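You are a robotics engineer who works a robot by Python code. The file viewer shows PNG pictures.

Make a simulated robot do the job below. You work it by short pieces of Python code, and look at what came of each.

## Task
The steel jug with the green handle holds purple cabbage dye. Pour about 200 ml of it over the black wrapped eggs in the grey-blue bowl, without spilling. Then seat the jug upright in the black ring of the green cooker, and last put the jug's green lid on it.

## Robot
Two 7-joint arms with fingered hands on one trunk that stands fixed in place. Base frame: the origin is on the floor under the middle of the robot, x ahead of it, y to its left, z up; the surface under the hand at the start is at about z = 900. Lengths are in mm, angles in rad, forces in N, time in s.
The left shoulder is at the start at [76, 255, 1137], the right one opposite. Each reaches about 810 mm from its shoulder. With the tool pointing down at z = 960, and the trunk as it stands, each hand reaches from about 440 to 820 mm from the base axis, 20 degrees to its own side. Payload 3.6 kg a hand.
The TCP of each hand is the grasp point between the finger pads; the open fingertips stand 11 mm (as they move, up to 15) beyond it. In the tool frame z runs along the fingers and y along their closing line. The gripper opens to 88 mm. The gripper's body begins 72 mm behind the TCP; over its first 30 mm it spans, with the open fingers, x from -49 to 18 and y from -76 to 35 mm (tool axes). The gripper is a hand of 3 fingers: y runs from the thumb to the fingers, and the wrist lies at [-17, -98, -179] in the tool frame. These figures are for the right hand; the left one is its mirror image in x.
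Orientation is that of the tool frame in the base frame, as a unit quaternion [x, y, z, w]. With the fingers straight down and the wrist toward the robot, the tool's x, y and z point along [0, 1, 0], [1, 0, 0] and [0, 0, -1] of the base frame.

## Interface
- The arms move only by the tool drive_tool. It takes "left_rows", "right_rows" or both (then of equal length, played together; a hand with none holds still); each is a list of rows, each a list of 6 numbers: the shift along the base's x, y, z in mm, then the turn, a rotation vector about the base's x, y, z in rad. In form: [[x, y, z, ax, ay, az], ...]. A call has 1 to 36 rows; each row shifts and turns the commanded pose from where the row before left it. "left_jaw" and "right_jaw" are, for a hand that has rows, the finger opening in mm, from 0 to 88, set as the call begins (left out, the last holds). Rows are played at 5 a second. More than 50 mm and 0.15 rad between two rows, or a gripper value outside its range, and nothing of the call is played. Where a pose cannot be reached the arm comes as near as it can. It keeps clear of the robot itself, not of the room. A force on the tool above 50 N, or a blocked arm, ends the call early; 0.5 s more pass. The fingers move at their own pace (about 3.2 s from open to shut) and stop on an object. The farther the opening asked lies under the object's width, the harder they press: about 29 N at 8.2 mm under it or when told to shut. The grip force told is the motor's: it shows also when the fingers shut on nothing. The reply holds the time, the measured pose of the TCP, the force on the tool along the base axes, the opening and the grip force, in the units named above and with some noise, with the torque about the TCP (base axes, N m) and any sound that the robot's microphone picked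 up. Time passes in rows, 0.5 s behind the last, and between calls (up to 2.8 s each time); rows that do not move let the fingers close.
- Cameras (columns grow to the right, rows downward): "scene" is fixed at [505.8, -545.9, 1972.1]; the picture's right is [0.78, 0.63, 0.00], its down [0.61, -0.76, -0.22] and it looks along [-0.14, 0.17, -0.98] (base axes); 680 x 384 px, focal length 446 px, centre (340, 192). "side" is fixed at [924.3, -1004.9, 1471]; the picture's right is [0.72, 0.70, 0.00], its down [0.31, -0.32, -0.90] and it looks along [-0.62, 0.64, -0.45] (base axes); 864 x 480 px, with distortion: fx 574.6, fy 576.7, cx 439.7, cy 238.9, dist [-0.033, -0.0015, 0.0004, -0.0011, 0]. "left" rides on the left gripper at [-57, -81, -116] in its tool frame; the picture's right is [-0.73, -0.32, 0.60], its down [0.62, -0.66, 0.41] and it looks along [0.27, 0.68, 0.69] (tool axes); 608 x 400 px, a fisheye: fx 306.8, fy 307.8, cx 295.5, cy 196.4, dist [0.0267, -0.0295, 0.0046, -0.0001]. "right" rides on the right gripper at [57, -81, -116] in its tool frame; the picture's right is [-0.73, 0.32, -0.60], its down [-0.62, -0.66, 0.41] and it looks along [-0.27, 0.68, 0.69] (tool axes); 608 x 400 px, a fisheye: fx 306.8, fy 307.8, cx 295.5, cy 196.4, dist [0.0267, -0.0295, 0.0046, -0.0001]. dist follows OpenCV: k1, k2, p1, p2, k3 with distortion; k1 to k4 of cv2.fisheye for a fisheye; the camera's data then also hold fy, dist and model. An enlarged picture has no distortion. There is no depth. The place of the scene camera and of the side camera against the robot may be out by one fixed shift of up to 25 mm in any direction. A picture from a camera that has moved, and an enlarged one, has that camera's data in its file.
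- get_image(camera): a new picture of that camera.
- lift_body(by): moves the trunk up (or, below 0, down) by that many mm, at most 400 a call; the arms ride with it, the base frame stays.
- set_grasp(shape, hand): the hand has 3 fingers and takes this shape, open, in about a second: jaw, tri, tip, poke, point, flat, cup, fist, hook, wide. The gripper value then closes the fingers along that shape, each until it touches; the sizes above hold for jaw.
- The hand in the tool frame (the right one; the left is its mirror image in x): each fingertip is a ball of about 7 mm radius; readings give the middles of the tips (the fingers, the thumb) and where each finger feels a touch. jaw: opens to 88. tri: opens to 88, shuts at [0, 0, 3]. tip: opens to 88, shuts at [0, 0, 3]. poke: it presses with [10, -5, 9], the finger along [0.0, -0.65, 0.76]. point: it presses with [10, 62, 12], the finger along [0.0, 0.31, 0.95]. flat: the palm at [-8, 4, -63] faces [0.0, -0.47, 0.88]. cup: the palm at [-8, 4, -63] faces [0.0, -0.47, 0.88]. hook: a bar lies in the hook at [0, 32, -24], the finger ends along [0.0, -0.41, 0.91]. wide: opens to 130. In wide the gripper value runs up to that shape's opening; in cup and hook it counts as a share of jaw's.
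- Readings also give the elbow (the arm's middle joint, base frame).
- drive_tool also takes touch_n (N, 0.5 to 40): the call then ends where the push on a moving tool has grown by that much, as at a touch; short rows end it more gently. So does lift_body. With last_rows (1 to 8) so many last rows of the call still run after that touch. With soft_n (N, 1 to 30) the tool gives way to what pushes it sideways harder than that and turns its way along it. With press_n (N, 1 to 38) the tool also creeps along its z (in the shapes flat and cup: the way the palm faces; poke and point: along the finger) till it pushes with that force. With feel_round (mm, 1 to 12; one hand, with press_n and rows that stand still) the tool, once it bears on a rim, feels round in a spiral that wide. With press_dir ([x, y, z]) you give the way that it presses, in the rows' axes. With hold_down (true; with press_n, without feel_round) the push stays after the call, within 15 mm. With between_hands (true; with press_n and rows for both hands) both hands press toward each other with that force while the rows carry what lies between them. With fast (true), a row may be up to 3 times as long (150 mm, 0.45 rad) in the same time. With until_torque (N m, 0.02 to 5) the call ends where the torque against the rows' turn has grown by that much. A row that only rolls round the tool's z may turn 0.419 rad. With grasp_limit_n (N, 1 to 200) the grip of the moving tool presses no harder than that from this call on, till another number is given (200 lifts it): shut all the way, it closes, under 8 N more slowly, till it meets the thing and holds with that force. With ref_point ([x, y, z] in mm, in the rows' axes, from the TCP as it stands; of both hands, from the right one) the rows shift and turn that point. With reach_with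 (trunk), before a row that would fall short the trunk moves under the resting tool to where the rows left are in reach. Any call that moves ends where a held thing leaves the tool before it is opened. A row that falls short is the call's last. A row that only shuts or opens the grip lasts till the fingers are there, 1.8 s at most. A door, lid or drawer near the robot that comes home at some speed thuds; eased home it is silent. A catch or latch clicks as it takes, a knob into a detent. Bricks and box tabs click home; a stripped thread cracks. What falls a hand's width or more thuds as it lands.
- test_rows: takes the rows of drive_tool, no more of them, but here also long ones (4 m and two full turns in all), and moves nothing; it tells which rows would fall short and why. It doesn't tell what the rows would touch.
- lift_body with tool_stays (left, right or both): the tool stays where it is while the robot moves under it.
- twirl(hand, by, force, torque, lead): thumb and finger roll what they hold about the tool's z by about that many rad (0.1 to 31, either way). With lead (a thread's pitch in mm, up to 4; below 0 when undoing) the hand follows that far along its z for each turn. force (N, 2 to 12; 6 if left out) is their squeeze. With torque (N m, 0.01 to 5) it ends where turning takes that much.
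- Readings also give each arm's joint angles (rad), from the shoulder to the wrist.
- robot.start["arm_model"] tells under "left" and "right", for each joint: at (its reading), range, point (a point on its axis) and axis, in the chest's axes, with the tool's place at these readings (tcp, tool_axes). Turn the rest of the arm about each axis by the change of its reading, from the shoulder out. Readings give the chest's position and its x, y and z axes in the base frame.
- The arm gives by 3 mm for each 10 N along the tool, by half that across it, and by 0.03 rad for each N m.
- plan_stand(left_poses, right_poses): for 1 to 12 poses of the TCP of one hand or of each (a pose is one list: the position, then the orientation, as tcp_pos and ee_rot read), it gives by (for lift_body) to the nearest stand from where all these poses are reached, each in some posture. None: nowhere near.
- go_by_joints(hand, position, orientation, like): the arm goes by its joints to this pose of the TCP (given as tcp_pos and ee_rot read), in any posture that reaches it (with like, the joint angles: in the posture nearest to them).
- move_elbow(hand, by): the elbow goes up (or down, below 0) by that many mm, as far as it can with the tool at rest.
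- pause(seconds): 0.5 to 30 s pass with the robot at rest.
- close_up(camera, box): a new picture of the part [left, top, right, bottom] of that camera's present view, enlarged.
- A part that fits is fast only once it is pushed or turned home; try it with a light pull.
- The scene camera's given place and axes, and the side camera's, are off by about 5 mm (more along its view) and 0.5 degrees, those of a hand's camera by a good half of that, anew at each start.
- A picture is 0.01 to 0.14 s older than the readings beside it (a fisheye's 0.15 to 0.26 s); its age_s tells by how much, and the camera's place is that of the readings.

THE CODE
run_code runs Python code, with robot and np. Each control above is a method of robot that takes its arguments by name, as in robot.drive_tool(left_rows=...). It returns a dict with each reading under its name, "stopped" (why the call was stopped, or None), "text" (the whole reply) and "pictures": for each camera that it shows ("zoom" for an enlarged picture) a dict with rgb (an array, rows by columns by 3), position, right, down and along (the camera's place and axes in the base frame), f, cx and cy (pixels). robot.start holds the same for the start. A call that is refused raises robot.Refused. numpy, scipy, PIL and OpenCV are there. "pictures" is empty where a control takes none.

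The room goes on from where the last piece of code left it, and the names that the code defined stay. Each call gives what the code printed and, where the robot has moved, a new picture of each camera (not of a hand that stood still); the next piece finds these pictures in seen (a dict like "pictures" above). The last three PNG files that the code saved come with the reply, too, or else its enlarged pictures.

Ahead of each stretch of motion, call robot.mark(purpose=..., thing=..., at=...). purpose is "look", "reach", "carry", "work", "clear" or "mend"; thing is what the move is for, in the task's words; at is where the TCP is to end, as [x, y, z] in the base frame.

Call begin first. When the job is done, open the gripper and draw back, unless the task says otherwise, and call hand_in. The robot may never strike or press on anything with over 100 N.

Request:
begin()

```text
The code runs in /workdir/runs/start0.
clock: 0.0
left_tcp_pos: [438.7, -82.2, 1313.7]
left_ee_rot: [0.706, 0.708, 0.0, -0.001]
left_ft_force: [-0.1, 0.5, 0.3]
left_ft_torque: [0.01, 0.01, -0.02]
left_grip_width: 87.7
left_grasp_force: 0.1
left_shape: jaw
left_fingertips: [[-10.0, 51.2, 3.0], [9.4, 51.1, 2.7], [0.4, -51.2, 0.6]]
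left_joint angles: [2.354, -0.18, -1.061, 1.086, 1.307, -2.014, 1.206]
left_elbow: [312.1, 171.7, 1329.5]
right_tcp_pos: [336.1, -471.7, 1312.9]
right_ee_rot: [0.707, 0.707, 0.0, -0.001]
right_ft_force: [-0.6, -0.7, -0.1]
right_ft_torque: [-0.03, 0.01, 0.04]
right_grip_width: 87.8
right_grasp_force: 0.1
right_shape: jaw
right_fingertips: [[9.4, 51.0, 2.5], [-10.7, 51.2, 2.6], [0.1, -50.5, 0.8]]
right_joint angles: [0.642, 2.154, 0.225, 1.628, 2.147, -1.578, 0.171]
right_elbow: [18.5, -512.0, 1304.7]
trunk travel left (down, up): [-281.0, 476.0]
chest position: [59.3, -2.3, 1138.6]
chest axes: [[0.989, 0.0, -0.1478], [0.0002, 1.0, 0.0016], [0.1478, -0.0016, 0.989]]
at 0 s; pictures: scene, right, left, side
```

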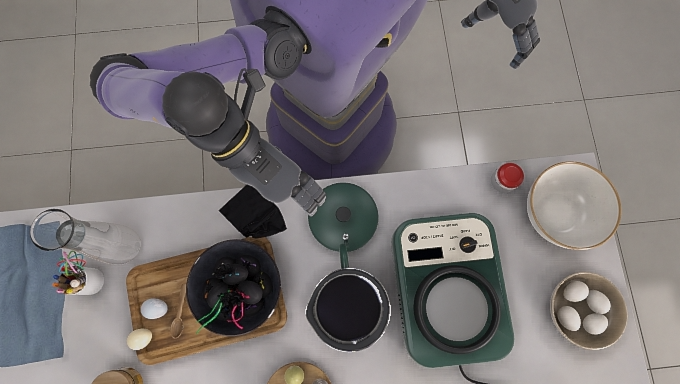

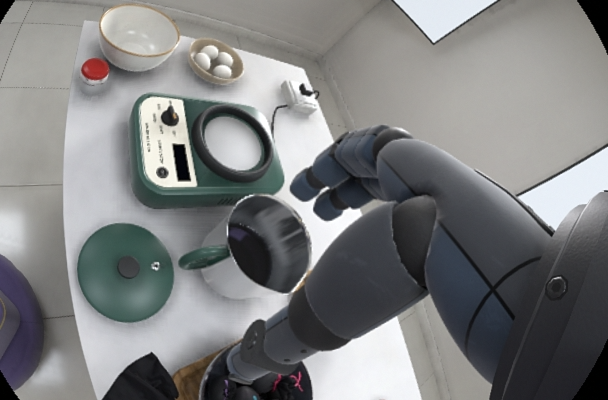

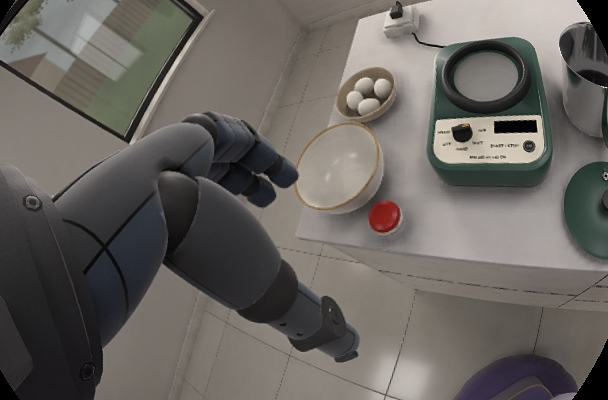

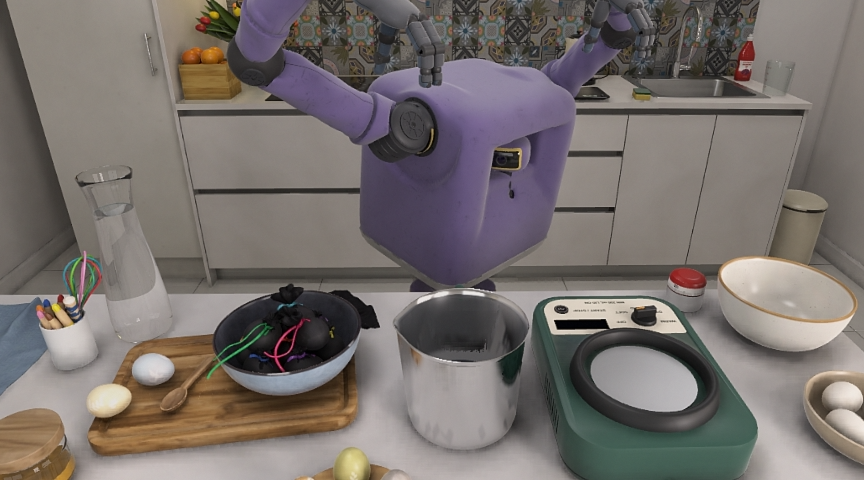

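```python
import pickle
from PIL import Image
s=robot.start
print(s.keys())
for k,v in s['pictures'].items():
    print(k,{a:(b if a!='rgb' else b.shape) for a,b in v.items()})
print(s['arm_model'])
z1=robot.close_up(camera='scene',box=[280,170,420,360])
z2=robot.close_up(camera='side',box=[370,270,550,460])
z3=robot.close_up(camera='right',box=[60,180,330,340])
for z in (z1,z2,z3):
    print(z['text']); print({a:(b if a!='rgb' else b.shape) for a,b in z['pictures']['zoom'].items()})
```

```text
dict_keys(['stopped', 'text', 'clock', 'left_tcp_pos', 'left_ee_rot', 'left_ft_force', 'left_ft_torque', 'left_grip_width', 'left_grasp_force', 'left_shape', 'left_fingertips', 'left_joint angles', 'left_elbow', 'right_tcp_pos', 'right_ee_rot', 'right_ft_force', 'right_ft_torque', 'right_grip_width', 'right_grasp_force', 'right_shape', 'right_fingertips', 'right_joint angles', 'right_elbow', 'trunk travel left (down, up)', 'chest position', 'chest axes', 'pictures', 'arm_model'])
scene {'position': array([ 505.8, -545.9, 1972.1]), 'right': array([0.7783, 0.6279, 0.    ]), 'down': array([ 0.613 , -0.7598, -0.2164]), 'along': array([-0.1359,  0.1684, -0.9763]), 'f': 446.4, 'cx': 340.0, 'cy': 192.0, 'age_s': 0.067, 'rgb': (384, 680, 3)}
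right {'position': array([ 255.1, -413.7, 1430.2]), 'right': array([ 0.3186, -0.7355,  0.5979]), 'down': array([-0.6663, -0.6225, -0.4106]), 'along': array([ 0.6742, -0.2676, -0.6884]), 'f': 306.8, 'cx': 295.5, 'cy': 196.4, 'fy': 307.8, 'dist': array([ 0.0267, -0.0295,  0.0046, -0.0001]), 'model': 'fisheye', 'age_s': 0.166, 'rgb': (400, 608, 3)}
left {'position': array([ 358.9, -138.7, 1430.3]), 'right': array([-0.3181, -0.7338, -0.6003]), 'down': array([-0.6661,  0.6235, -0.4093]), 'along': array([ 0.6746,  0.2698, -0.6871]), 'f': 306.8, 'cx': 295.5, 'cy': 196.4, 'fy': 307.8, 'dist': array([ 0.0267, -0.0295,  0.0046, -0.0001]), 'model': 'fisheye', 'age_s': 0.183, 'rgb': (400, 608, 3)}
side {'position': array([  924.3, -1004.9,  1471. ]), 'right': array([0.7165, 0.6976, 0.    ]), 'down': array([ 0.3106, -0.319 , -0.8954]), 'along': array([-0.6247,  0.6415, -0.4452]), 'f': 574.6, 'cx': 439.7, 'cy': 238.9, 'fy': 576.7, 'dist': array([-0.033 , -0.0015,  0.0004, -0.0011,  0.    ]), 'model': 'radial', 'age_s': 0.057, 'rgb': (480, 864, 3)}
{'left': {'at': [2.35427, -0.18029, -1.06133, 1.08647, 1.30655, -2.01411, 1.20585], 'range': [[-1.15192, 2.96706], [-0.40143, 2.56563], [-2.56563, 2.56563], [0.03491, 2.51327], [-2.86234, 2.86234], [-2.00713, 2.00713], [-3.00197, 3.00197]], 'point': [[16.9, 188.4, 0.2], [17.0, 256.4, 0.1], [82.0, 239.7, 65.3], [220.6, 175.7, 224.3], [237.3, 105.1, 288.1], [221.7, -59.9, 392.4], [261.0, -60.0, 353.9]], 'axis': [[-0.0002, -1.0, 0.0016], [-0.7076, 0.0013, 0.7066], [-0.6951, 0.1785, -0.6964], [0.5558, -0.481, -0.678], [0.0798, 0.8427, -0.5324], [-0.6536, -0.3591, -0.6663], [-0.7141, 0.0009, 0.7]], 'slides': [False, False, False, False, False, False, False], 'tcp': [345.1, -76.9, 230.0], 'tool_axes': [[-0.001, 1.0, -0.0023], [0.9888, 0.0013, 0.149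], [0.149, -0.0021, -0.9888]]}, 'right': {'at': [0.64228, 2.15321, 0.22602, 1.62822, 2.14728, -1.57848, 0.17157], 'range': [[-1.15192, 2.96706], [-0.40143, 2.56563], [-2.56563, 2.56563], [0.03491, 2.51327], [-2.86234, 2.86234], [-2.00713, 2.00713], [-3.00197, 3.00197]], 'point': [[16.9, -184.7, 0.8], [16.8, -252.8, 0.9], [-14.1, -330.9, 42.2], [-67.0, -509.5, 159.9], [-12.4, -517.7, 239.3], [121.6, -484.0, 378.1], [160.9, -484.1, 339.6]], 'axis': [[-0.0002, -1.0, 0.0016], [-0.7991, -0.0008, -0.6012], [-0.3309, -0.8344, 0.4409], [-0.6682, 0.537, 0.5149], [0.6842, 0.172, 0.7087], [0.1193, -0.9851, 0.1238], [0.7142, -0.0015, -0.7]], 'slides': [False, False, False, False, False, False, False], 'tcp': [245.0, -467.6, 215.7], 'tool_axes': [[0.0001, 1.0, -0.002], [0.9888, 0.0002, 0.1491], [0.1491, -0.002, -0.9888]]}}
2.02 times; it has an f, cx and cy of its own
{'position': array([ 505.8, -545.9, 1972.1]), 'right': array([0.7783, 0.6279, 0.    ]), 'down': array([ 0.613 , -0.7598, -0.2164]), 'along': array([-0.1359,  0.1684, -0.9763]), 'f': 902.2, 'cx': 319.8, 'cy': 44.5, 'age_s': 0.067, 'rgb': (384, 680, 3)}
2.52 times; it has an f, cx and cy of its own
{'position': array([  924.3, -1004.9,  1471. ]), 'right': array([0.7165, 0.6976, 0.    ]), 'down': array([ 0.3106, -0.319 , -0.8954]), 'along': array([-0.6247,  0.6415, -0.4452]), 'f': 1446.5, 'cx': 380.1, 'cy': -78.1, 'age_s': 0.057, 'rgb': (480, 864, 3)}
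1.67 times; it has an f, cx and cy of its own
{'position': array([ 255.1, -413.7, 1430.2]), 'right': array([ 0.3186, -0.7355,  0.5979]), 'down': array([-0.6663, -0.6225, -0.4106]), 'along': array([ 0.6742, -0.2676, -0.6884]), 'f': 513.3, 'cx': 545.7, 'cy': 155.0, 'age_s': 0.166, 'rgb': (608, 608, 3)}
at 0 s; pictures: 002_zoom.png, 003_zoom.png, 004_zoom.png
```

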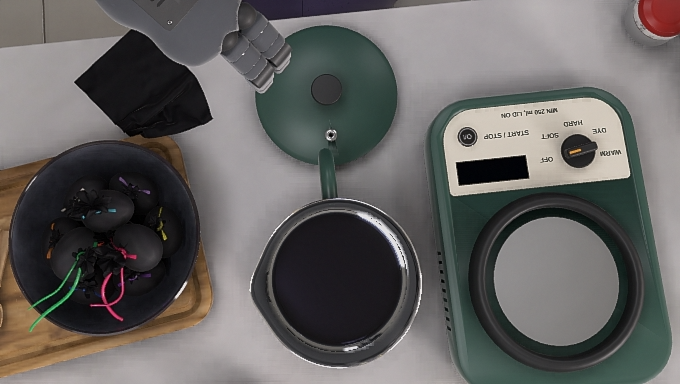

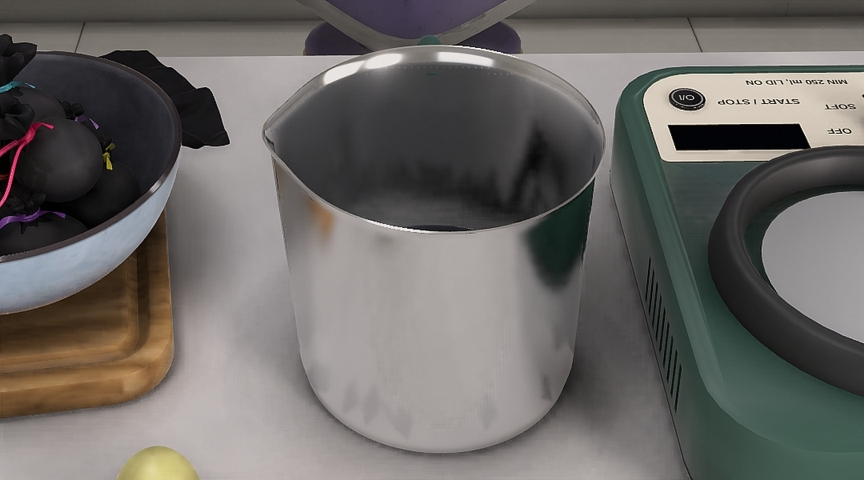

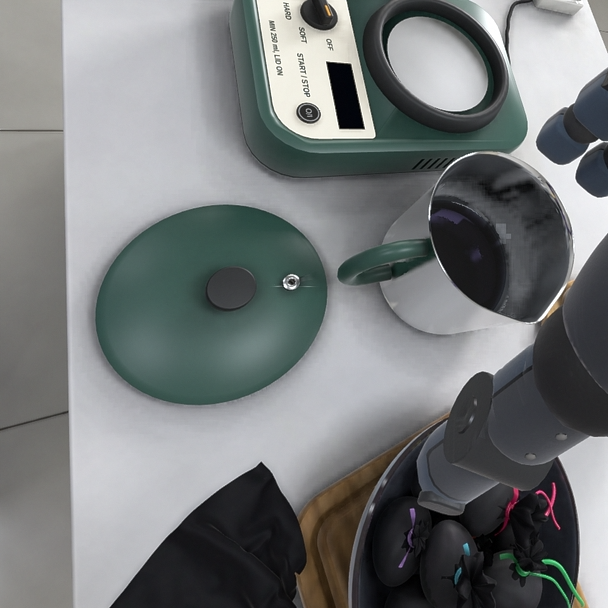

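```python
import cv2
Z={}
def cu(name,cam,box):
    z=robot.close_up(camera=cam,box=box)['pictures']['zoom']; Z[name]=z
    print(name,z['rgb'].shape,z['f'],z['cx'],z['cy'])
    return z
Z['sc1']=z1['pictures']['zoom'];Z['sd1']=z2['pictures']['zoom'];Z['r1']=z3['pictures']['zoom']
cu('r2','right',[170,185,320,305])
cu('l2','left',[500,10,608,200])
cu('sc2','scene',[295,240,405,360])
```

```text
r2 (608, 608, 3) 1137.8 513.3 104.8
l2 (608, 608, 3) 281.1 5.1 602.6
sc2 (384, 680, 3) 1428.6 308.0 -153.6
at 0 s; pictures: 005_zoom.png, 006_zoom.png, 007_zoom.png
```

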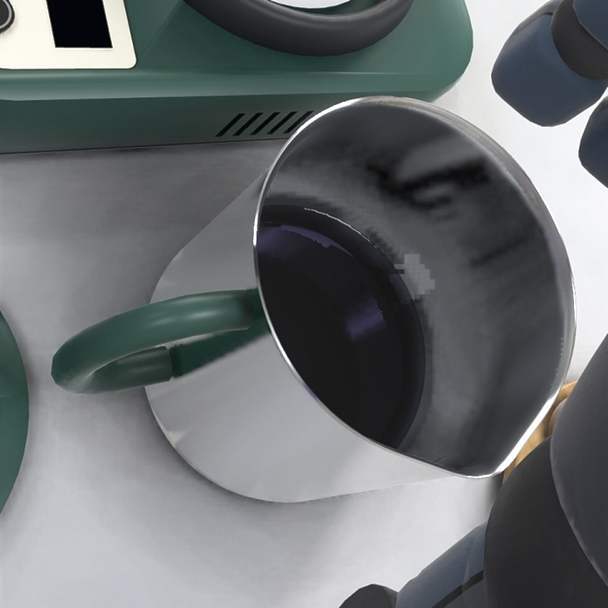

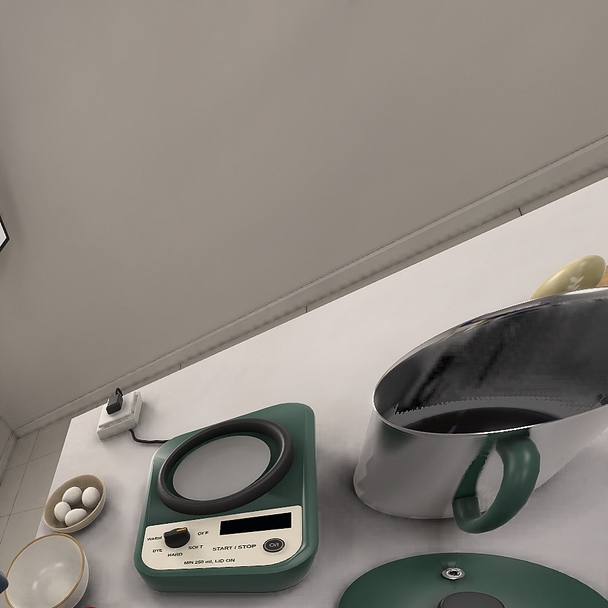

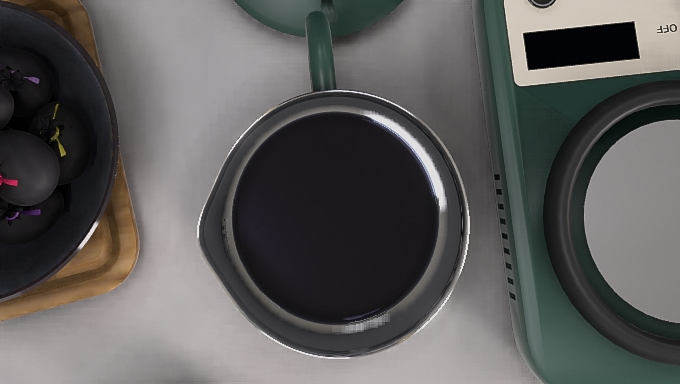

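```python
from scipy.optimize import least_squares
from scipy.spatial.transform import Rotation as Rot
def camR(c): return np.array([c['right'],c['down'],c['along']],float)
def proj(c,P,shift=(0,0,0)):
    P=np.atleast_2d(np.array(P,float))
    q=(P-np.array(c['position'])-np.array(shift))@camR(c).T
    x=q[:,0]/q[:,2];y=q[:,1]/q[:,2]
    fy=c.get('fy',c['f'])
    m=c.get('model')
    if m=='fisheye':
        r=np.hypot(q[:,0],q[:,1]);th=np.arctan2(r,q[:,2]);k=c['dist']
        td=th*(1+k[0]*th**2+k[1]*th**4+k[2]*th**6+k[3]*th**8)
        x=q[:,0]/np.maximum(r,1e-9)*td;y=q[:,1]/np.maximum(r,1e-9)*td
    elif m=='radial':
        k1,k2,p1,p2,k3=c['dist'];r2=x*x+y*y;d=1+k1*r2+k2*r2**2+k3*r2**3
        x,y=x*d+2*p1*x*y+p2*(r2+2*x*x),y*d+p1*(r2+2*y*y)+2*p2*x*y
    return np.stack([c['f']*x+c['cx'],fy*y+c['cy']],1)
def ray(c,uv):
    fy=c.get('fy',c['f']);K=np.array([[c['f'],0,c['cx']],[0,fy,c['cy']],[0,0,1.]])
    p=np.array(uv,float).reshape(-1,1,2)
    m=c.get('model')
    if m=='fisheye': n=cv2.fisheye.undistortPoints(p,K,np.array(c['dist'],float))
    elif m=='radial': n=cv2.undistortPoints(p,K,np.array(c['dist'],float))
    else: n=cv2.undistortPoints(p,K,None)
    n=n.reshape(-1,2);d=np.c_[n,np.ones(len(n))]@camR(c)
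    d/=np.linalg.norm(d,axis=1)[:,None]
    return d[0] if np.ndim(uv)==1 else d
def atz(c,uv,z,shift=(0,0,0)):
    d=ray(c,uv);o=np.array(c['position'])+np.array(shift)
    if d.ndim==1: return o+d*(z-o[2])/d[2]
    return o+d*((z-o[2])/d[:,2])[:,None]
def tri(obs):
    A=np.zeros((3,3));b=np.zeros(3);L=[]
    for ob in obs:
        c,uv=ob[:2];sh=np.array(ob[2]) if len(ob)>2 else 0
        d=ray(c,uv);o=np.array(c['position'])+sh;M=np.eye(3)-np.outer(d,d);A+=M;b+=M@o;L.append((M,o))
    p=np.linalg.solve(A,b)
    return p,[round(float(np.linalg.norm(M@(p-o))),1) for M,o in L]
np.set_printoptions(precision=1,suppress=True,linewidth=150)
P0=s['pictures']
cu('l3','left',[420,30,560,190])
cu('r3','right',[125,85,290,215])
cu('sd3','side',[520,280,770,480])
```

```text
l3 (608, 608, 3) 646.5 -276.9 588.3
r3 (608, 608, 3) 963.8 625.0 475.2
sd3 (480, 864, 3) 1354.4 -60.0 -96.7
at 0 s; pictures: 008_zoom.png, 009_zoom.png, 010_zoom.png
```

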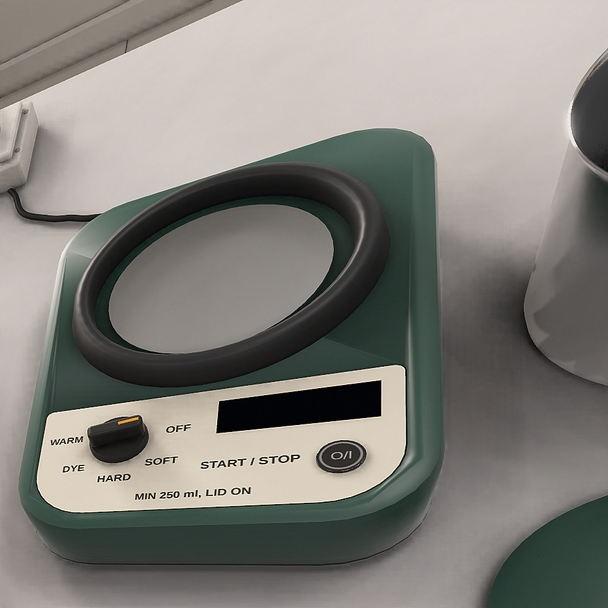

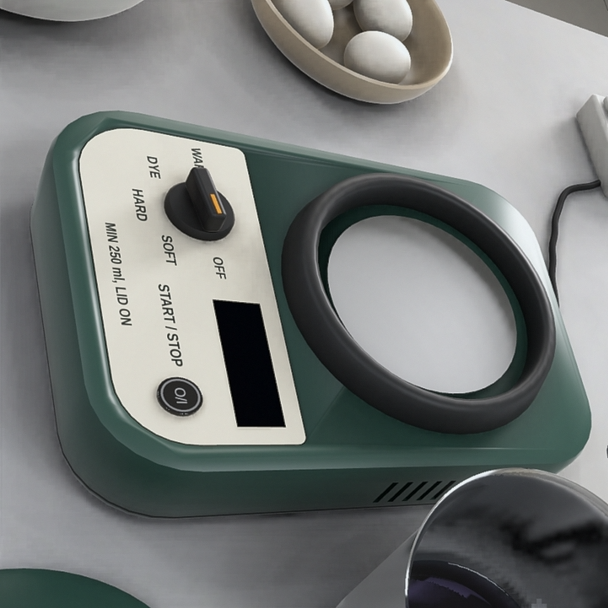

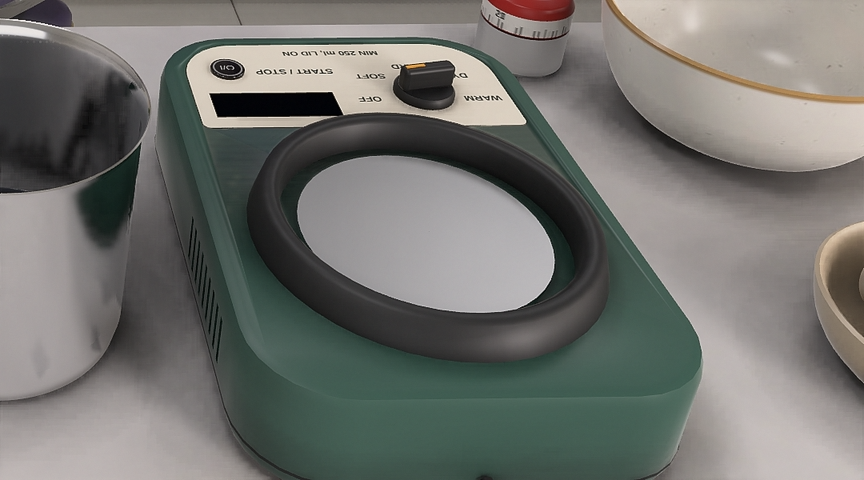

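```python
cu('sc3','scene',[385,205,525,375])
cu('sc4','scene',[175,230,295,345])
cu('sd4','side',[195,270,385,405])
```

```text
sc3 (384, 680, 3) 1008.4 80.2 -29.4
sc4 (384, 680, 3) 1490.7 690.6 -126.9
sd4 (480, 864, 3) 2031.6 964.3 -109.7
at 0 s; pictures: 011_zoom.png, 012_zoom.png, 013_zoom.png
```

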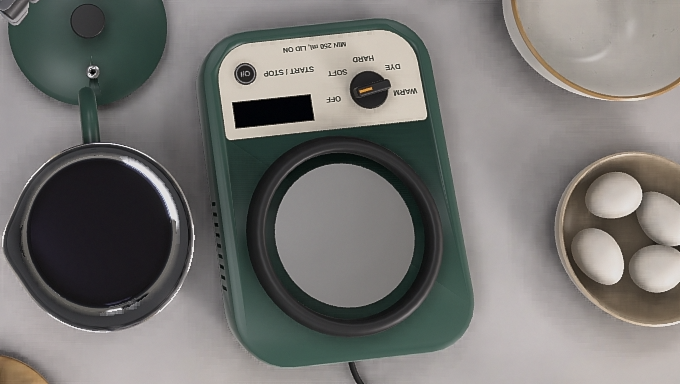

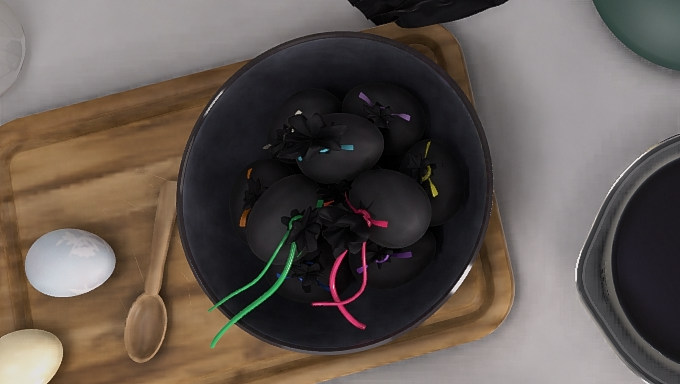

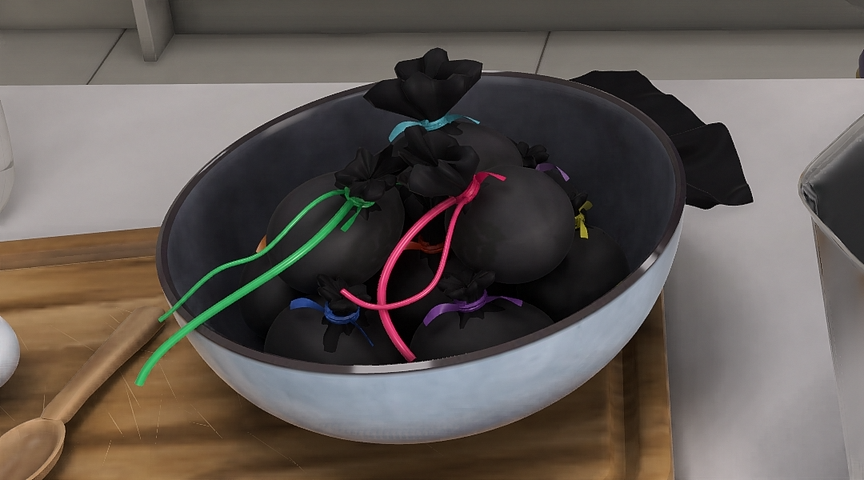

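```python
def toolpts(r,hand,pts):
    R=Rot.from_quat(r[hand+'_ee_rot']).as_matrix();return np.array(r[hand+'_tcp_pos'])+np.array(pts,float)@R.T
def show(c,name,pts=None,curves=None,scale=1,shift=(0,0,0),crop=None):
    im=np.ascontiguousarray(c['rgb']).copy()
    if scale!=1: im=cv2.resize(im,None,fx=scale,fy=scale,interpolation=cv2.INTER_CUBIC)
    f=lambda u:((u+0.5)*scale-0.5)
    if curves is not None:
        for cv in curves:
            for u in f(proj(c,cv,shift)):
                if np.all(np.abs(u)<1e4): cv2.circle(im,(int(round(u[0])),int(round(u[1]))),1,(255,255,0),-1)
    if pts is not None:
        for u in f(proj(c,pts,shift)):
            if np.all(np.abs(u)<1e4): cv2.drawMarker(im,(int(round(u[0])),int(round(u[1]))),(255,0,0),cv2.MARKER_CROSS,9,1)
    if crop is not None: im=im[crop[1]*scale:crop[3]*scale,crop[0]*scale:crop[2]*scale]
    Image.fromarray(im).save(name+'.png')
tr=toolpts(s,'right',s['right_fingertips']);tl=toolpts(s,'left',s['left_fingertips'])
a=cu('scf','scene',[270,160,350,230]);b=cu('scfl','scene',[450,0,560,80]);c=cu('sdf','side',[360,0,680,100])
show(a,'a',tr);show(b,'b',tl);show(c,'c',np.r_[tr,tl])
print(proj(a,tr),proj(b,tl),proj(c,np.r_[tr,tl]))
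```

```text
scf (384, 680, 3) 2449.0 504.6 175.5
scfl (384, 680, 3) 2142.8 -452.0 921.6
sdf (480, 864, 3) 1533.1 213.6 674.1
[[360.1 200.5]
 [314.1 256.8]
 [ 59.8   2.1]] [[354.4 296.2]
 [386.7 254.8]
 [126.9 101. ]] [[200.6 276. ]
 [171.7 282.7]
 [ 51.9 246.8]
 [751.3 207.6]
 [766.  203.1]
 [612.  182.6]]
at 0 s; pictures: a.png, b.png, c.png
```

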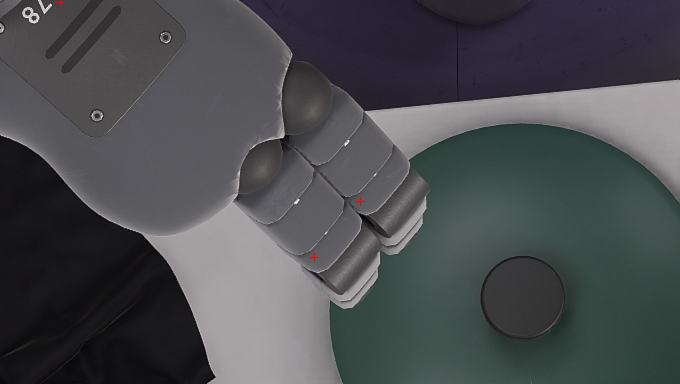

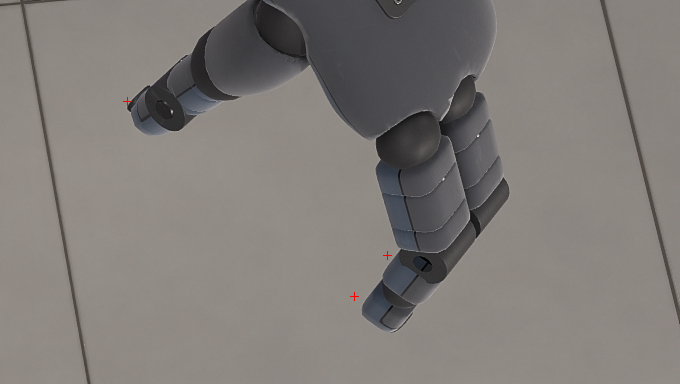

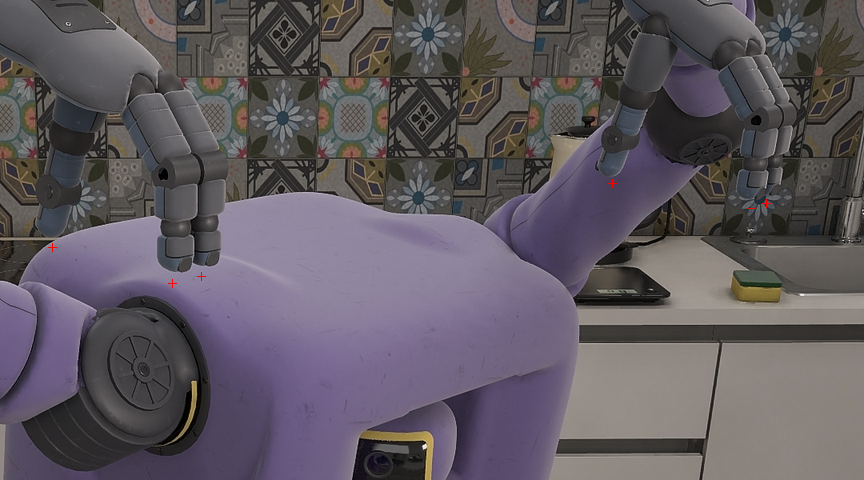

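```python
camof=lambda n: 'scene' if n.startswith('sc') else 'side' if n.startswith('sd') else 'left' if n.startswith('l') else 'right'
Z['sc0']=P0['scene'];Z['sd0']=P0['side'];Z['l0']=P0['left'];Z['r0']=P0['right']
F={'A':dict(sc3=(232,102),sd3=(209,93),l3=(381,415),r3=(237,426)),
'B':dict(sc3=(235,128),sd3=(215,116),l3=(381,380),r3=(285,428)),
'C':dict(sc3=(311,94),sd3=(334,92),l3=(217,434),r3=(213,299)),
'D':dict(sc3=(315,120),sd3=(343,115),l3=(219,401),r3=(261,303)),
'btn':dict(sc3=(244.5,73.5),sd3=(227,68),l3=(341.5,455),r3=(180,396)),
'org':dict(sc3=(366,89.5),sd3=(414,66),l3=(128,421),r3=(216,204)),
'vent':dict(sc3=(93.5,72),r1=(291,282),l2=(453,573)),
'knob':dict(scf=(523,297),r1=(231,288)),
'timer':dict(sc0=(510,175),sd0=(687,276),l0=(385,215),r0=(95,68)),
'cyan':dict(sc4=(353,148),sd4=(479,122),r1=(465,545)),
'pinkend':dict(sc4=(313,305),sd4=(342,291)),
'grn':dict(sc4=(213,346),sd4=(140,383)),
'spout':dict(sc2=(198,235),sd1=(263,135),r2=(493,477)),
}
K=[('sdf',(205,255),tr[0]),('sdf',(176,260),tr[1]),('sdf',(54,224),tr[2]),('sdf',(751,188),tl[0]),('sdf',(611,165),tl[2]),('scfl',(383,314),tl[0]),('scfl',(149,118),tl[2])]
cams=['scene','side','left','right']
def adj(c,dp,dr):
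    R=Rot.from_rotvec(dr).as_matrix();d=dict(c)
    d['position']=np.array(c['position'])+dp
    for k in('right','down','along'): d[k]=R@np.array(c[k])
    return d
names=list(F)
X0=[tri([(Z[n],uv) for n,uv in F[k].items()])[0] for k in names]
def unpack(x):
    sh=x[:3];D={}
    for i,c in enumerate(cams):
        D[c]=(x[3+6*i:6+6*i]+(sh if i<2 else 0),x[6+6*i:9+6*i])
    return D,x[27:].reshape(-1,3)
def res(x):
    D,X=unpack(x);r=[]
    for k,p in zip(names,X):
        for n,uv in F[k].items():
            sg=1.0 if k not in('spout','timer','cyan') else (6 if k=='spout' else 1.5)
            r+=list((proj(adj(Z[n],*D[camof(n)]),p)[0]-uv)/sg)
    for n,uv,p in K: r+=list((proj(adj(Z[n],*D[camof(n)]),p)[0]-uv)/4)
    r+=list(x[:3]/14)
    for i in range(4):
        r+=list(x[3+6*i:6+6*i]/(4 if i<2 else 2))+list(x[6+6*i:9+6*i]/(0.007 if i<2 else 0.004))
    return np.array(r)
o=least_squares(res,np.r_[np.zeros(27),np.ravel(X0)],x_scale='jac')
D,X=unpack(o.x)
print(o.cost,len(o.fun))
for c in cams: print(c,D[c][0],np.degrees(D[c][1]).round(2).tolist())
for k,p in zip(names,X): print(k,p,[ (n,(proj(adj(Z[n],*D[camof(n)]),p)[0]-uv).round(1).tolist()) for n,uv in F[k].items()])
for n,uv,p in K: print(n,proj(adj(Z[n],*D[camof(n)]),p)[0]-uv)
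def C(n): return adj(Z[n],*D[camof(n)])
```

```text
17.276804913068226 127
scene [-5.3 -1.6 -3.7] [0.18, 0.44, -0.0]
side [ 0.2 -5.6 -5.3] [-0.18, -0.27, -0.17]
left [-3.8  1.7  0.2] [0.23, 0.29, -0.32]
right [2.9 0.5 1. ] [0.01, -0.33, 0.16]
A [ 553.5 -382.2  974.3] [('sc3', [0.0, 0.1]), ('sd3', [0.1, -0.3]), ('l3', [-0.1, 0.6]), ('r3', [0.5, 0.2])]
B [ 570.9 -400.4  974.3] [('sc3', [0.1, -0.0]), ('sd3', [1.1, 0.3]), ('l3', [1.2, 0.3]), ('r3', [-0.1, -0.5])]
C [ 608.9 -327.2  974.1] [('sc3', [-0.2, -0.0]), ('sd3', [-1.6, 0.3]), ('l3', [-1.5, -0.9]), ('r3', [-0.3, -0.0])]
D [ 626.8 -345.8  975.1] [('sc3', [-0.4, 0.2]), ('sd3', [0.3, 0.1]), ('l3', [-0.1, -0.7]), ('r3', [-0.7, 0.1])]
btn [ 546.6 -352.   975.4] [('sc3', [0.6, 0.2]), ('sd3', [-0.1, -0.2]), ('l3', [0.3, 0.7]), ('r3', [0.5, -0.1])]
org [ 644.9 -295.7  995.6] [('sc3', [-0.8, 0.1]), ('sd3', [0.5, -0.1]), ('l3', [0.0, -0.0]), ('r3', [-0.1, 0.0])]
vent [ 425.4 -439.2  924.4] [('sc3', [-0.1, -0.0]), ('r1', [0.3, -0.2]), ('l2', [0.1, 0.5])]
knob [ 389.2 -403.6  944.8] [('scf', [0.0, -0.0]), ('r1', [0.0, 0.1])]
timer [635.8 -89.2 959.1] [('sc0', [-0.0, 0.0]), ('sd0', [-0.2, -0.1]), ('l0', [-0.3, 0.5]), ('r0', [0.8, 0.2])]
cyan [ 305.9 -651.5 1014.1] [('sc4', [0.0, -0.0]), ('sd4', [0.1, 0.1]), ('r1', [0.2, 0.2])]
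pinkend [ 348.5 -740.5 1002.3] [('sc4', [0.1, -0.0]), ('sd4', [-0.1, -0.0])]
grn [ 311.8 -804.3  976.8] [('sc4', [0.1, -0.0]), ('sd4', [-0.1, -0.0])]
spout [ 468.6 -623.2 1047.5] [('sc2', [-0.4, 3.1]), ('sd1', [-0.8, -1.4]), ('r2', [-2.0, -0.6])]
sdf [-1.6 -0.7]
sdf [-1.4  0.8]
sdf [0.1 1.8]
sdf [1.1 0.5]
sdf [ 1.7 -0.9]
scfl [-1.5 -2.5]
scfl [ 2.7 -1.6]
at 0 s; pictures: none, as the robot has not moved
```

```python
def circ(cx,cy,z,r,n=90):
    t=np.linspace(0,2*np.pi,n,endpoint=False);return np.c_[cx+r*np.cos(t),cy+r*np.sin(t),np.full(n,z)]
def fitc(obs,x0,fix={},CC=None):
    CC=CC or C
    def rs(x):
        x=x.copy()
        for k,v in fix.items(): x[k]=v
        r=[]
        for n,uvs in obs.items():
            c=CC(n);q=proj(c,circ(*x,n=720)).astype(float)
            for uv in uvs:
                d=q-uv;i=np.argmin((d**2).sum(1));t=q[(i+1)%720]-q[i-1];t/=np.linalg.norm(t)
                r.append(d[i,0]*t[1]-d[i,1]*t[0])
        return np.array(r)
    o=least_squares(rs,np.array(x0,float),diff_step=1e-4);x=o.x
    for k,v in fix.items(): x[k]=v
    print(x,'res',o.fun.round(1));return x
rim=fitc({'sc2':[(335,90),(400,108),(450,160),(470,222),(450,295),(400,342),(340,358),(280,345),(260,115)],
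 'sd1':[(440,44),(350,60),(540,65),(590,105),(606,145),(585,190),(530,221),(440,234),(360,220)],
 'r2':[(390,96),(320,111),(270,170),(253,250),(275,340),(330,415),(400,456),(470,125),(540,205),(575,300)],
 'l2':[(373,400),(395,428),(450,434),(530,425),(420,352),(500,314)]},[520,-570,1045,70])
liq=fitc({'sc2':[(335,112),(440,217),(232,217),(335,322),(262,143),(409,291),(262,291)],'sd1':[(435,225)]},[520,-570,950,68])
plate=fitc({'sc3':[(275,235),(415,235),(345,164),(345,307)],'sd3':[(297,212),(555,257),(390,155),(480,313)],'l3':[(108,305),(333,245),(268,205)],'r3':[(327,275),(390,215),(517,335)]},[660,-440,975,68])
bowl=fitc({'sc4':[(177,195),(493,190),(340,31),(335,355),(224,82),(447,307),(450,80)],'sd4':[(156,258),(686,185),(490,71),(370,374),(560,331),(250,130),(230,347)]},[320,-680,1000,100])
lid=fitc({'sc1':[(256,95),(398,95),(327,25),(290,155),(370,150)],'r1':[(95,315),(327,285),(225,205),(195,405),(130,243),(285,368),(125,385)],'l2':[(450,552),(360,582),(540,570)]},[390,-403,905,80])
J=C('sd1');show(J,'a',curves=[circ(*rim),circ(rim[0],rim[1],900,rim[3]-3),circ(*liq)])
show(C('r2'),'b',curves=[circ(*rim),circ(rim[0],rim[1],900,rim[3]-3),circ(*liq)])
show(C('l2'),'c',curves=[circ(*rim),circ(rim[0],rim[1],900,rim[3]-3),circ(*liq),circ(*lid)],scale=3,crop=[330,270,608,608])
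```

```text
[ 530.4 -559.4 1047.2   80.9] res [-1.1 -2.9 -3.1  1.   0.9  0.4  1.2  2.9  1.1  1.7 -0.2  2.3  0.3  2.1  1.4 -0.7 -1.1 -0.7  1.   1.9 -1.   0.1  0.   0.1 -0.1 -0.6 -4.   1.3 -0.8
  1.8 -0.9 -1.8 -6.  -4.6]
[ 530.2 -559.9  930.9   72.3] res [-1.1  1.5  1.  -1.1 -0.1 -0.5  0.3  0. ]
[ 711.7 -414.7  978.3   65.9] res [ 0.8  0.1 -1.1  0.9 -0.5  2.5 -1.5 -2.4 -1.1  1.1 -1.7  0.9 -0.8  0.9]
[ 310.2 -681.2  991.2  101.6] res [-0.2 -0.5  1.2 -0.8  2.   3.1 -2.4  0.4 -0.  -2.   0.1  1.2  0.7 -2.3]
[ 389.1 -403.   909.7   83.8] res [ 0.2  0.8  0.6  0.4 -0.1 -1.3  2.9  0.9 -0.1 -0.8 -2.9  2.2  2.9 -2.9 -2.2]
at 0 s; pictures: a.png, b.png, c.png
```

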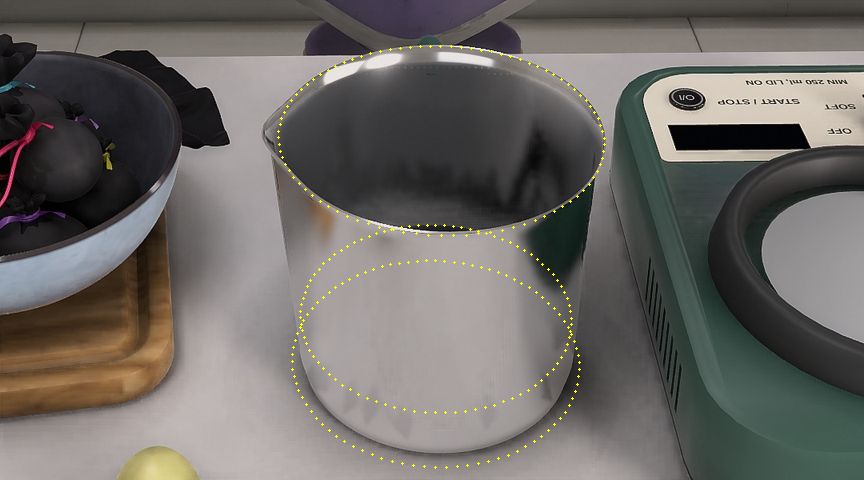

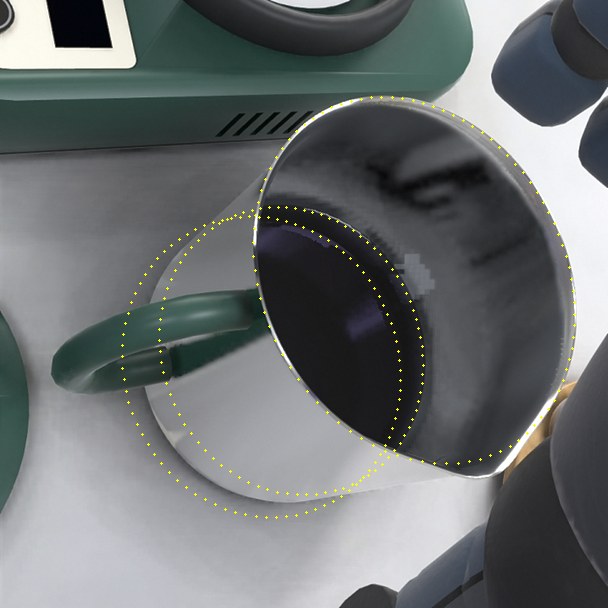

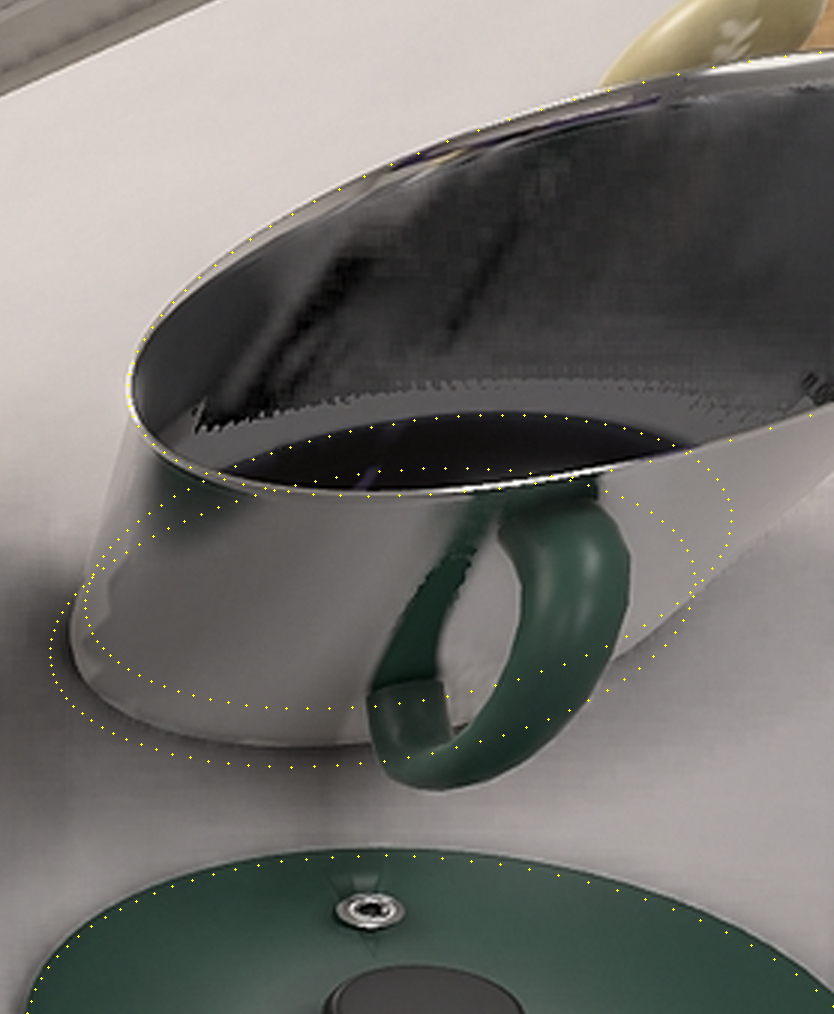

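```python
for z in (980,1000,1020): 
    p=atz(C('sc2'),(317,12),z);d=p[:2]-rim[:2];print(z,p,np.linalg.norm(d),np.degrees(np.arctan2(d[1],d[0])))
    p=atz(C('sc2'),(324,90),z);d=p[:2]-rim[:2];print(z,p,np.linalg.norm(d),np.degrees(np.arctan2(d[1],d[0])))
print('width',np.linalg.norm(atz(C('sc2'),(309,55),1020)-atz(C('sc2'),(333,53),1020)))
d=X[-1][:2]-rim[:2];print('spout',np.linalg.norm(d),np.degrees(np.arctan2(d[1],d[0])))
cu('r4','right',[172,230,238,285]);cu('sc5','scene',[330,230,362,275]);cu('l4','left',[590,60,608,130])
```

```text
980 [ 433.7 -461.1  980. ] 137.89698541628496 134.54720203528458
980 [ 470.8 -499.6  980. ] 84.4485009801391 134.92878238647245
1000 [ 435.  -462.9 1000. ] 135.70385816170332 134.6577550934963
1000 [ 471.4 -500.6 1000. ] 83.33880597093611 135.1060628786165
1020 [ 436.4 -464.6 1020. ] 133.51125273354623 134.77193973168602
1020 [ 472.  -501.5 1020. ] 82.22993034623686 135.28812642966105
width 15.874035792017285
spout 88.87093453287098 -134.11861392263438
r4 (608, 608, 3) 2268.1 1014.7 -176.0
sc5 (384, 680, 3) 3809.5 288.8 -324.3
l4 (608, 608, 3) 1252.0 -1780.5 1018.3
at 0 s; pictures: 017_zoom.png, 018_zoom.png, 019_zoom.png
```

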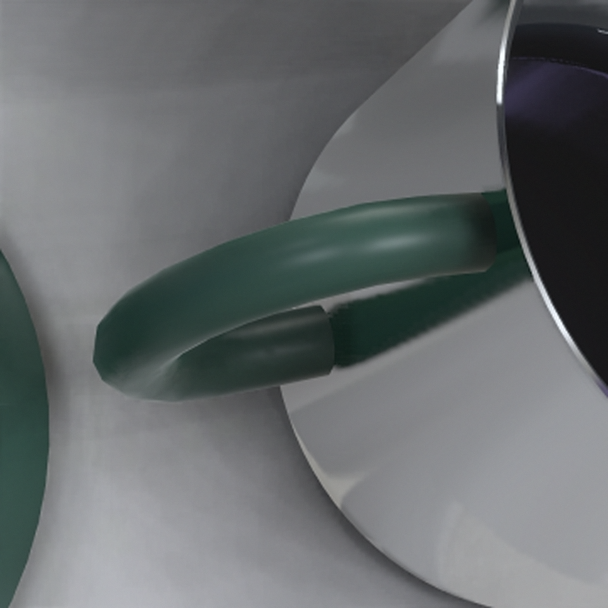

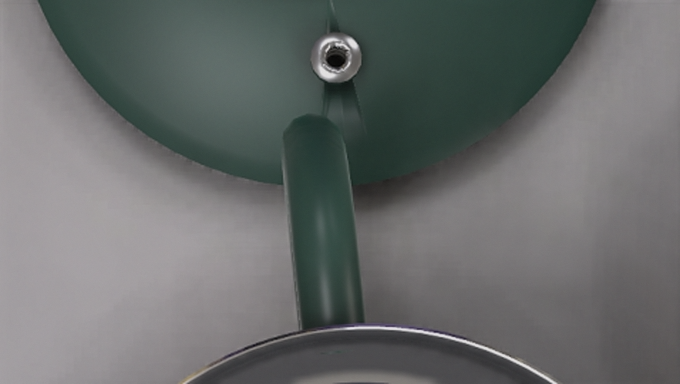

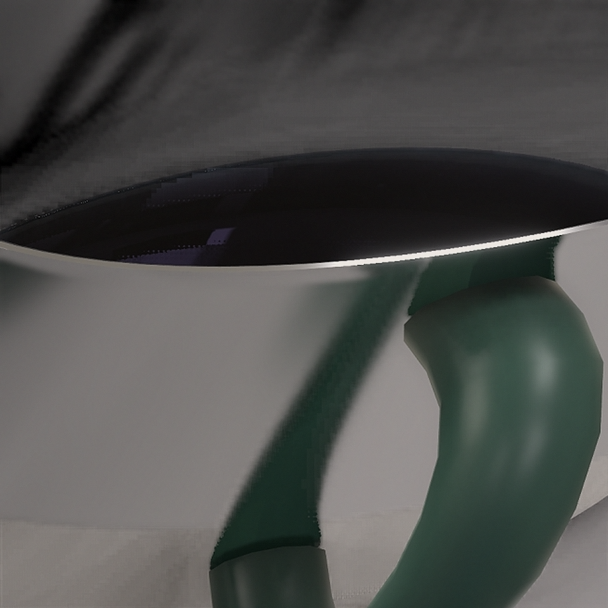

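```python
from scipy.interpolate import CubicSpline
l2p=lambda u,v:((u+0.5)/3-0.5+330,(v+0.5)/3-0.5+270)
sil={'r4':[(470,193),(400,196),(320,213),(230,243),(160,273),(110,310),(94,360),(110,385),(150,401),(220,396),(300,381),(325,375),(310,307),(260,317),(200,342),(400,280),(480,270)],
'l2':[l2p(*p) for p in [(605,510),(630,570),(625,630),(590,700),(530,760),(480,783),(440,791),(390,780),(370,745),(367,705),(445,700),(449,735),(480,715),(510,660),(522,600),(515,555)]],
'l4':[(575,305),(603,365),(600,435),(560,535),(530,580),(405,335),(430,375),(440,420),(425,500),(390,580),(210,580),(328,570)],
'sc5':[(283,150),(290,220),(300,310),(362,310),(354,210),(345,145),(310,114)]}
def hcurve(x,n=120):
    ang=x[0];w,t=x[1:3];cp=x[3:].reshape(-1,2)
    cs=CubicSpline(np.linspace(0,1,len(cp)),cp,bc_type='natural');u=np.linspace(0,1,n)
    return ang,w,t,cs(u),cs(u,1)
def hres(x):
    ang,w,t,c,dc=hcurve(x)
    er=np.array([np.cos(ang),np.sin(ang),0]);el=np.array([-np.sin(ang),np.cos(ang),0]);ez=np.array([0,0,1.])
    M=np.array([er,ez,el*t/w]);o0=np.array([rim[0],rim[1],0]);pts=np.c_[c,np.zeros(len(c))];r=[]
    for n,uvs in sil.items():
        cc=C(n);o=M@(cc['position']-o0)
        for d in ray(cc,np.array(uvs)):
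            d=M@d;d/=np.linalg.norm(d);v=pts-o;dist=np.linalg.norm(v-np.outer(v@d,d),axis=1)
            r.append((dist.min()-t)/0.5)
    cp=x[3:].reshape(-1,2)
    r+=[(cp[0,0]-76)/0.5,(cp[-1,0]-73)/0.5]
    seg=np.linalg.norm(np.diff(cp,axis=0),axis=1);r+=list((seg-seg.mean())/3)
    r+=list(np.diff(cp,3,axis=0).ravel()/12)
    return np.array(r)
x0=np.r_[np.radians(135),8,6,np.ravel([(76,1028),(103,1028),(124,1012),(129,988),(120,962),(100,947),(73,942)])]
oh=least_squares(hres,x0,x_scale='jac');print(oh.cost,np.degrees(oh.x[0]),oh.x[1:3],oh.x[3:].reshape(-1,2));print(oh.fun.round(1))
ang,w,t,hc,dc=hcurve(oh.x,40)
er=np.array([np.cos(ang),np.sin(ang),0]);H3=np.array([rim[0],rim[1],0])+np.outer(hc[:,0],er)+np.outer(hc[:,1],[0,0,1])
print(hc)
show(C('r4'),'a',curves=[H3]);show(C('l2'),'b',curves=[H3],scale=3,crop=[400,380,608,608])
```

```text
17.33035887395182 134.83256567705837 [7.9 3.9] [[  76.  1025.6]
 [ 104.2 1028.8]
 [ 124.7 1011.1]
 [ 133.1  985.9]
 [ 124.2  957.3]
 [ 103.5  938.3]
 [  73.1  941.4]]
[-0.1  0.4  0.  -0.4 -0.7 -1.8  0.4 -0.9 -0.9 -0.5  0.1  0.1 -0.  -0.1 -2.8 -0.1 -0.   0.4  0.1  0.7 -0.  -1.4 -0.5  1.4 -0.3 -0.  -0.1  0.2  0.3
  1.3  0.1  0.3  0.1  0.6  0.5  0.5 -0.1 -0.9  1.   0.6  0.4  0.3  0.9  0.   0.6 -0.1 -0.1 -0.3 -0.8 -0.2 -0.2  1.9  0.   0.1 -0.  -0.4 -0.6  0.5
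 -0.1  0.7 -0.4  1.1 -0.4  0.3  0.4  1.1  0.2  1. ]
[[  76.  1025.6]
 [  80.6 1026.9]
 [  85.1 1028. ]
 [  89.6 1029. ]
 [  93.9 1029.5]
 [  98.2 1029.7]
 [ 102.3 1029.3]
 [ 106.1 1028.2]
 [ 109.8 1026.4]
 [ 113.3 1024. ]
 [ 116.5 1021.2]
 [ 119.5 1018.1]
 [ 122.2 1014.6]
 [ 124.7 1011.1]
 [ 127.  1007.4]
 [ 128.9 1003.7]
 [ 130.5 1000. ]
 [ 131.8  996.1]
 [ 132.6  992.1]
 [ 133.   988. ]
 [ 133.   983.7]
 [ 132.4  979.3]
 [ 131.5  974.8]
 [ 130.1  970.3]
 [ 128.5  965.9]
 [ 126.5  961.5]
 [ 124.2  957.3]
 [ 121.7  953.2]
 [ 119.   949.5]
 [ 116.   946.1]
 [ 112.8  943.1]
 [ 109.3  940.7]
 [ 105.5  938.9]
 [ 101.4  937.8]
 [  97.1  937.4]
 [  92.6  937.5]
 [  87.9  938.1]
 [  83.   939. ]
 [  78.1  940.2]
 [  73.1  941.4]]
at 0 s; pictures: a.png, b.png
```

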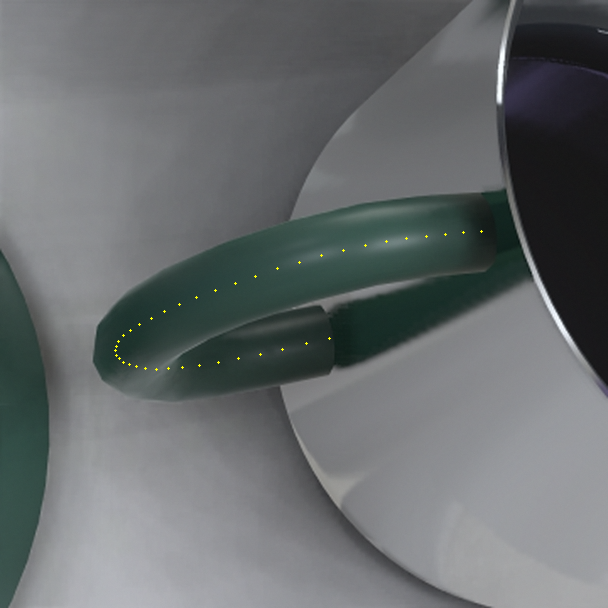

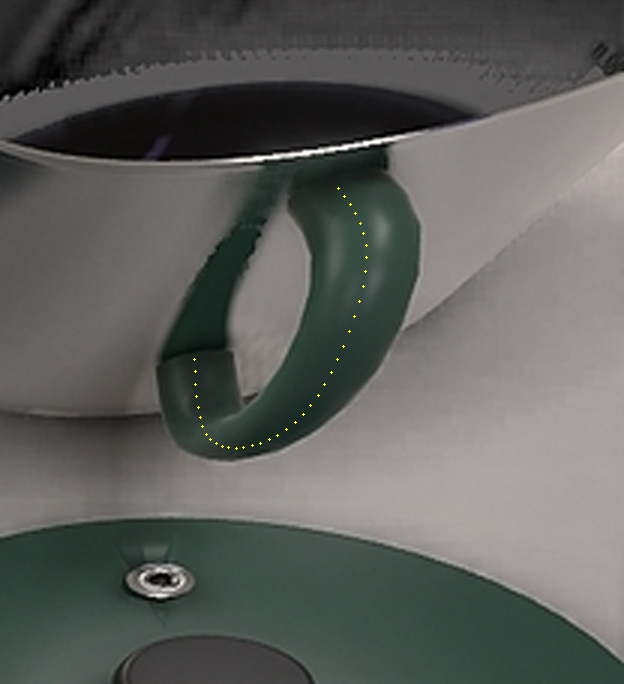

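```python
ez=np.array([0,0,1.])
def az(a): a=np.radians(a);return np.array([np.cos(a),np.sin(a),0])
def Rrim(psi,al):
    e=az(psi);a=np.radians(al);y=np.cos(a)*e-np.sin(a)*ez;z=-np.cos(a)*ez-np.sin(a)*e
    return np.c_[np.cross(y,z),y,z]
def pose(p,R): return [float(v) for v in p]+Rot.from_matrix(R).as_quat().tolist()
JC=np.array([rim[0],rim[1],0]);CK=np.array([plate[0],plate[1],0])
for al in (0,15,25):
    p=JC+77*az(45)+[0,0,1012]
    print('grasp',al,robot.plan_stand(right_poses=[pose(p,Rrim(45,al))])['text'])
    for psi in (45,90,120,150,180):
        p=CK+77*az(psi)+[0,0,1090]
        print(' cooker',al,psi,robot.plan_stand(right_poses=[pose(p,Rrim(psi,al)),pose(p+[0,0,35],Rrim(psi,al))])['text'])
for psi in (-45,-15,15):
    print('lid',psi,robot.plan_stand(right_poses=[pose(CK+[0,0,1155],Rrim(psi,0)),pose(CK+[0,0,1185],Rrim(psi,0))])['text'])
```

```text
grasp 0 by: -100.0
 cooker 0 45 by: None
 cooker 0 90 by: None
 cooker 0 120 by: None
 cooker 0 150 by: None
 cooker 0 180 by: None
grasp 15 by: -100.0
 cooker 15 45 by: None
 cooker 15 90 by: None
 cooker 15 120 by: None
 cooker 15 150 by: None
 cooker 15 180 by: None
grasp 25 by: None
 cooker 25 45 by: None
 cooker 25 90 by: None
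 cooker 25 120 by: None
 cooker 25 150 by: None
 cooker 25 180 by: None
lid -45 by: None
lid -15 by: None
lid 15 by: None
at 0 s; pictures: scene, side
```

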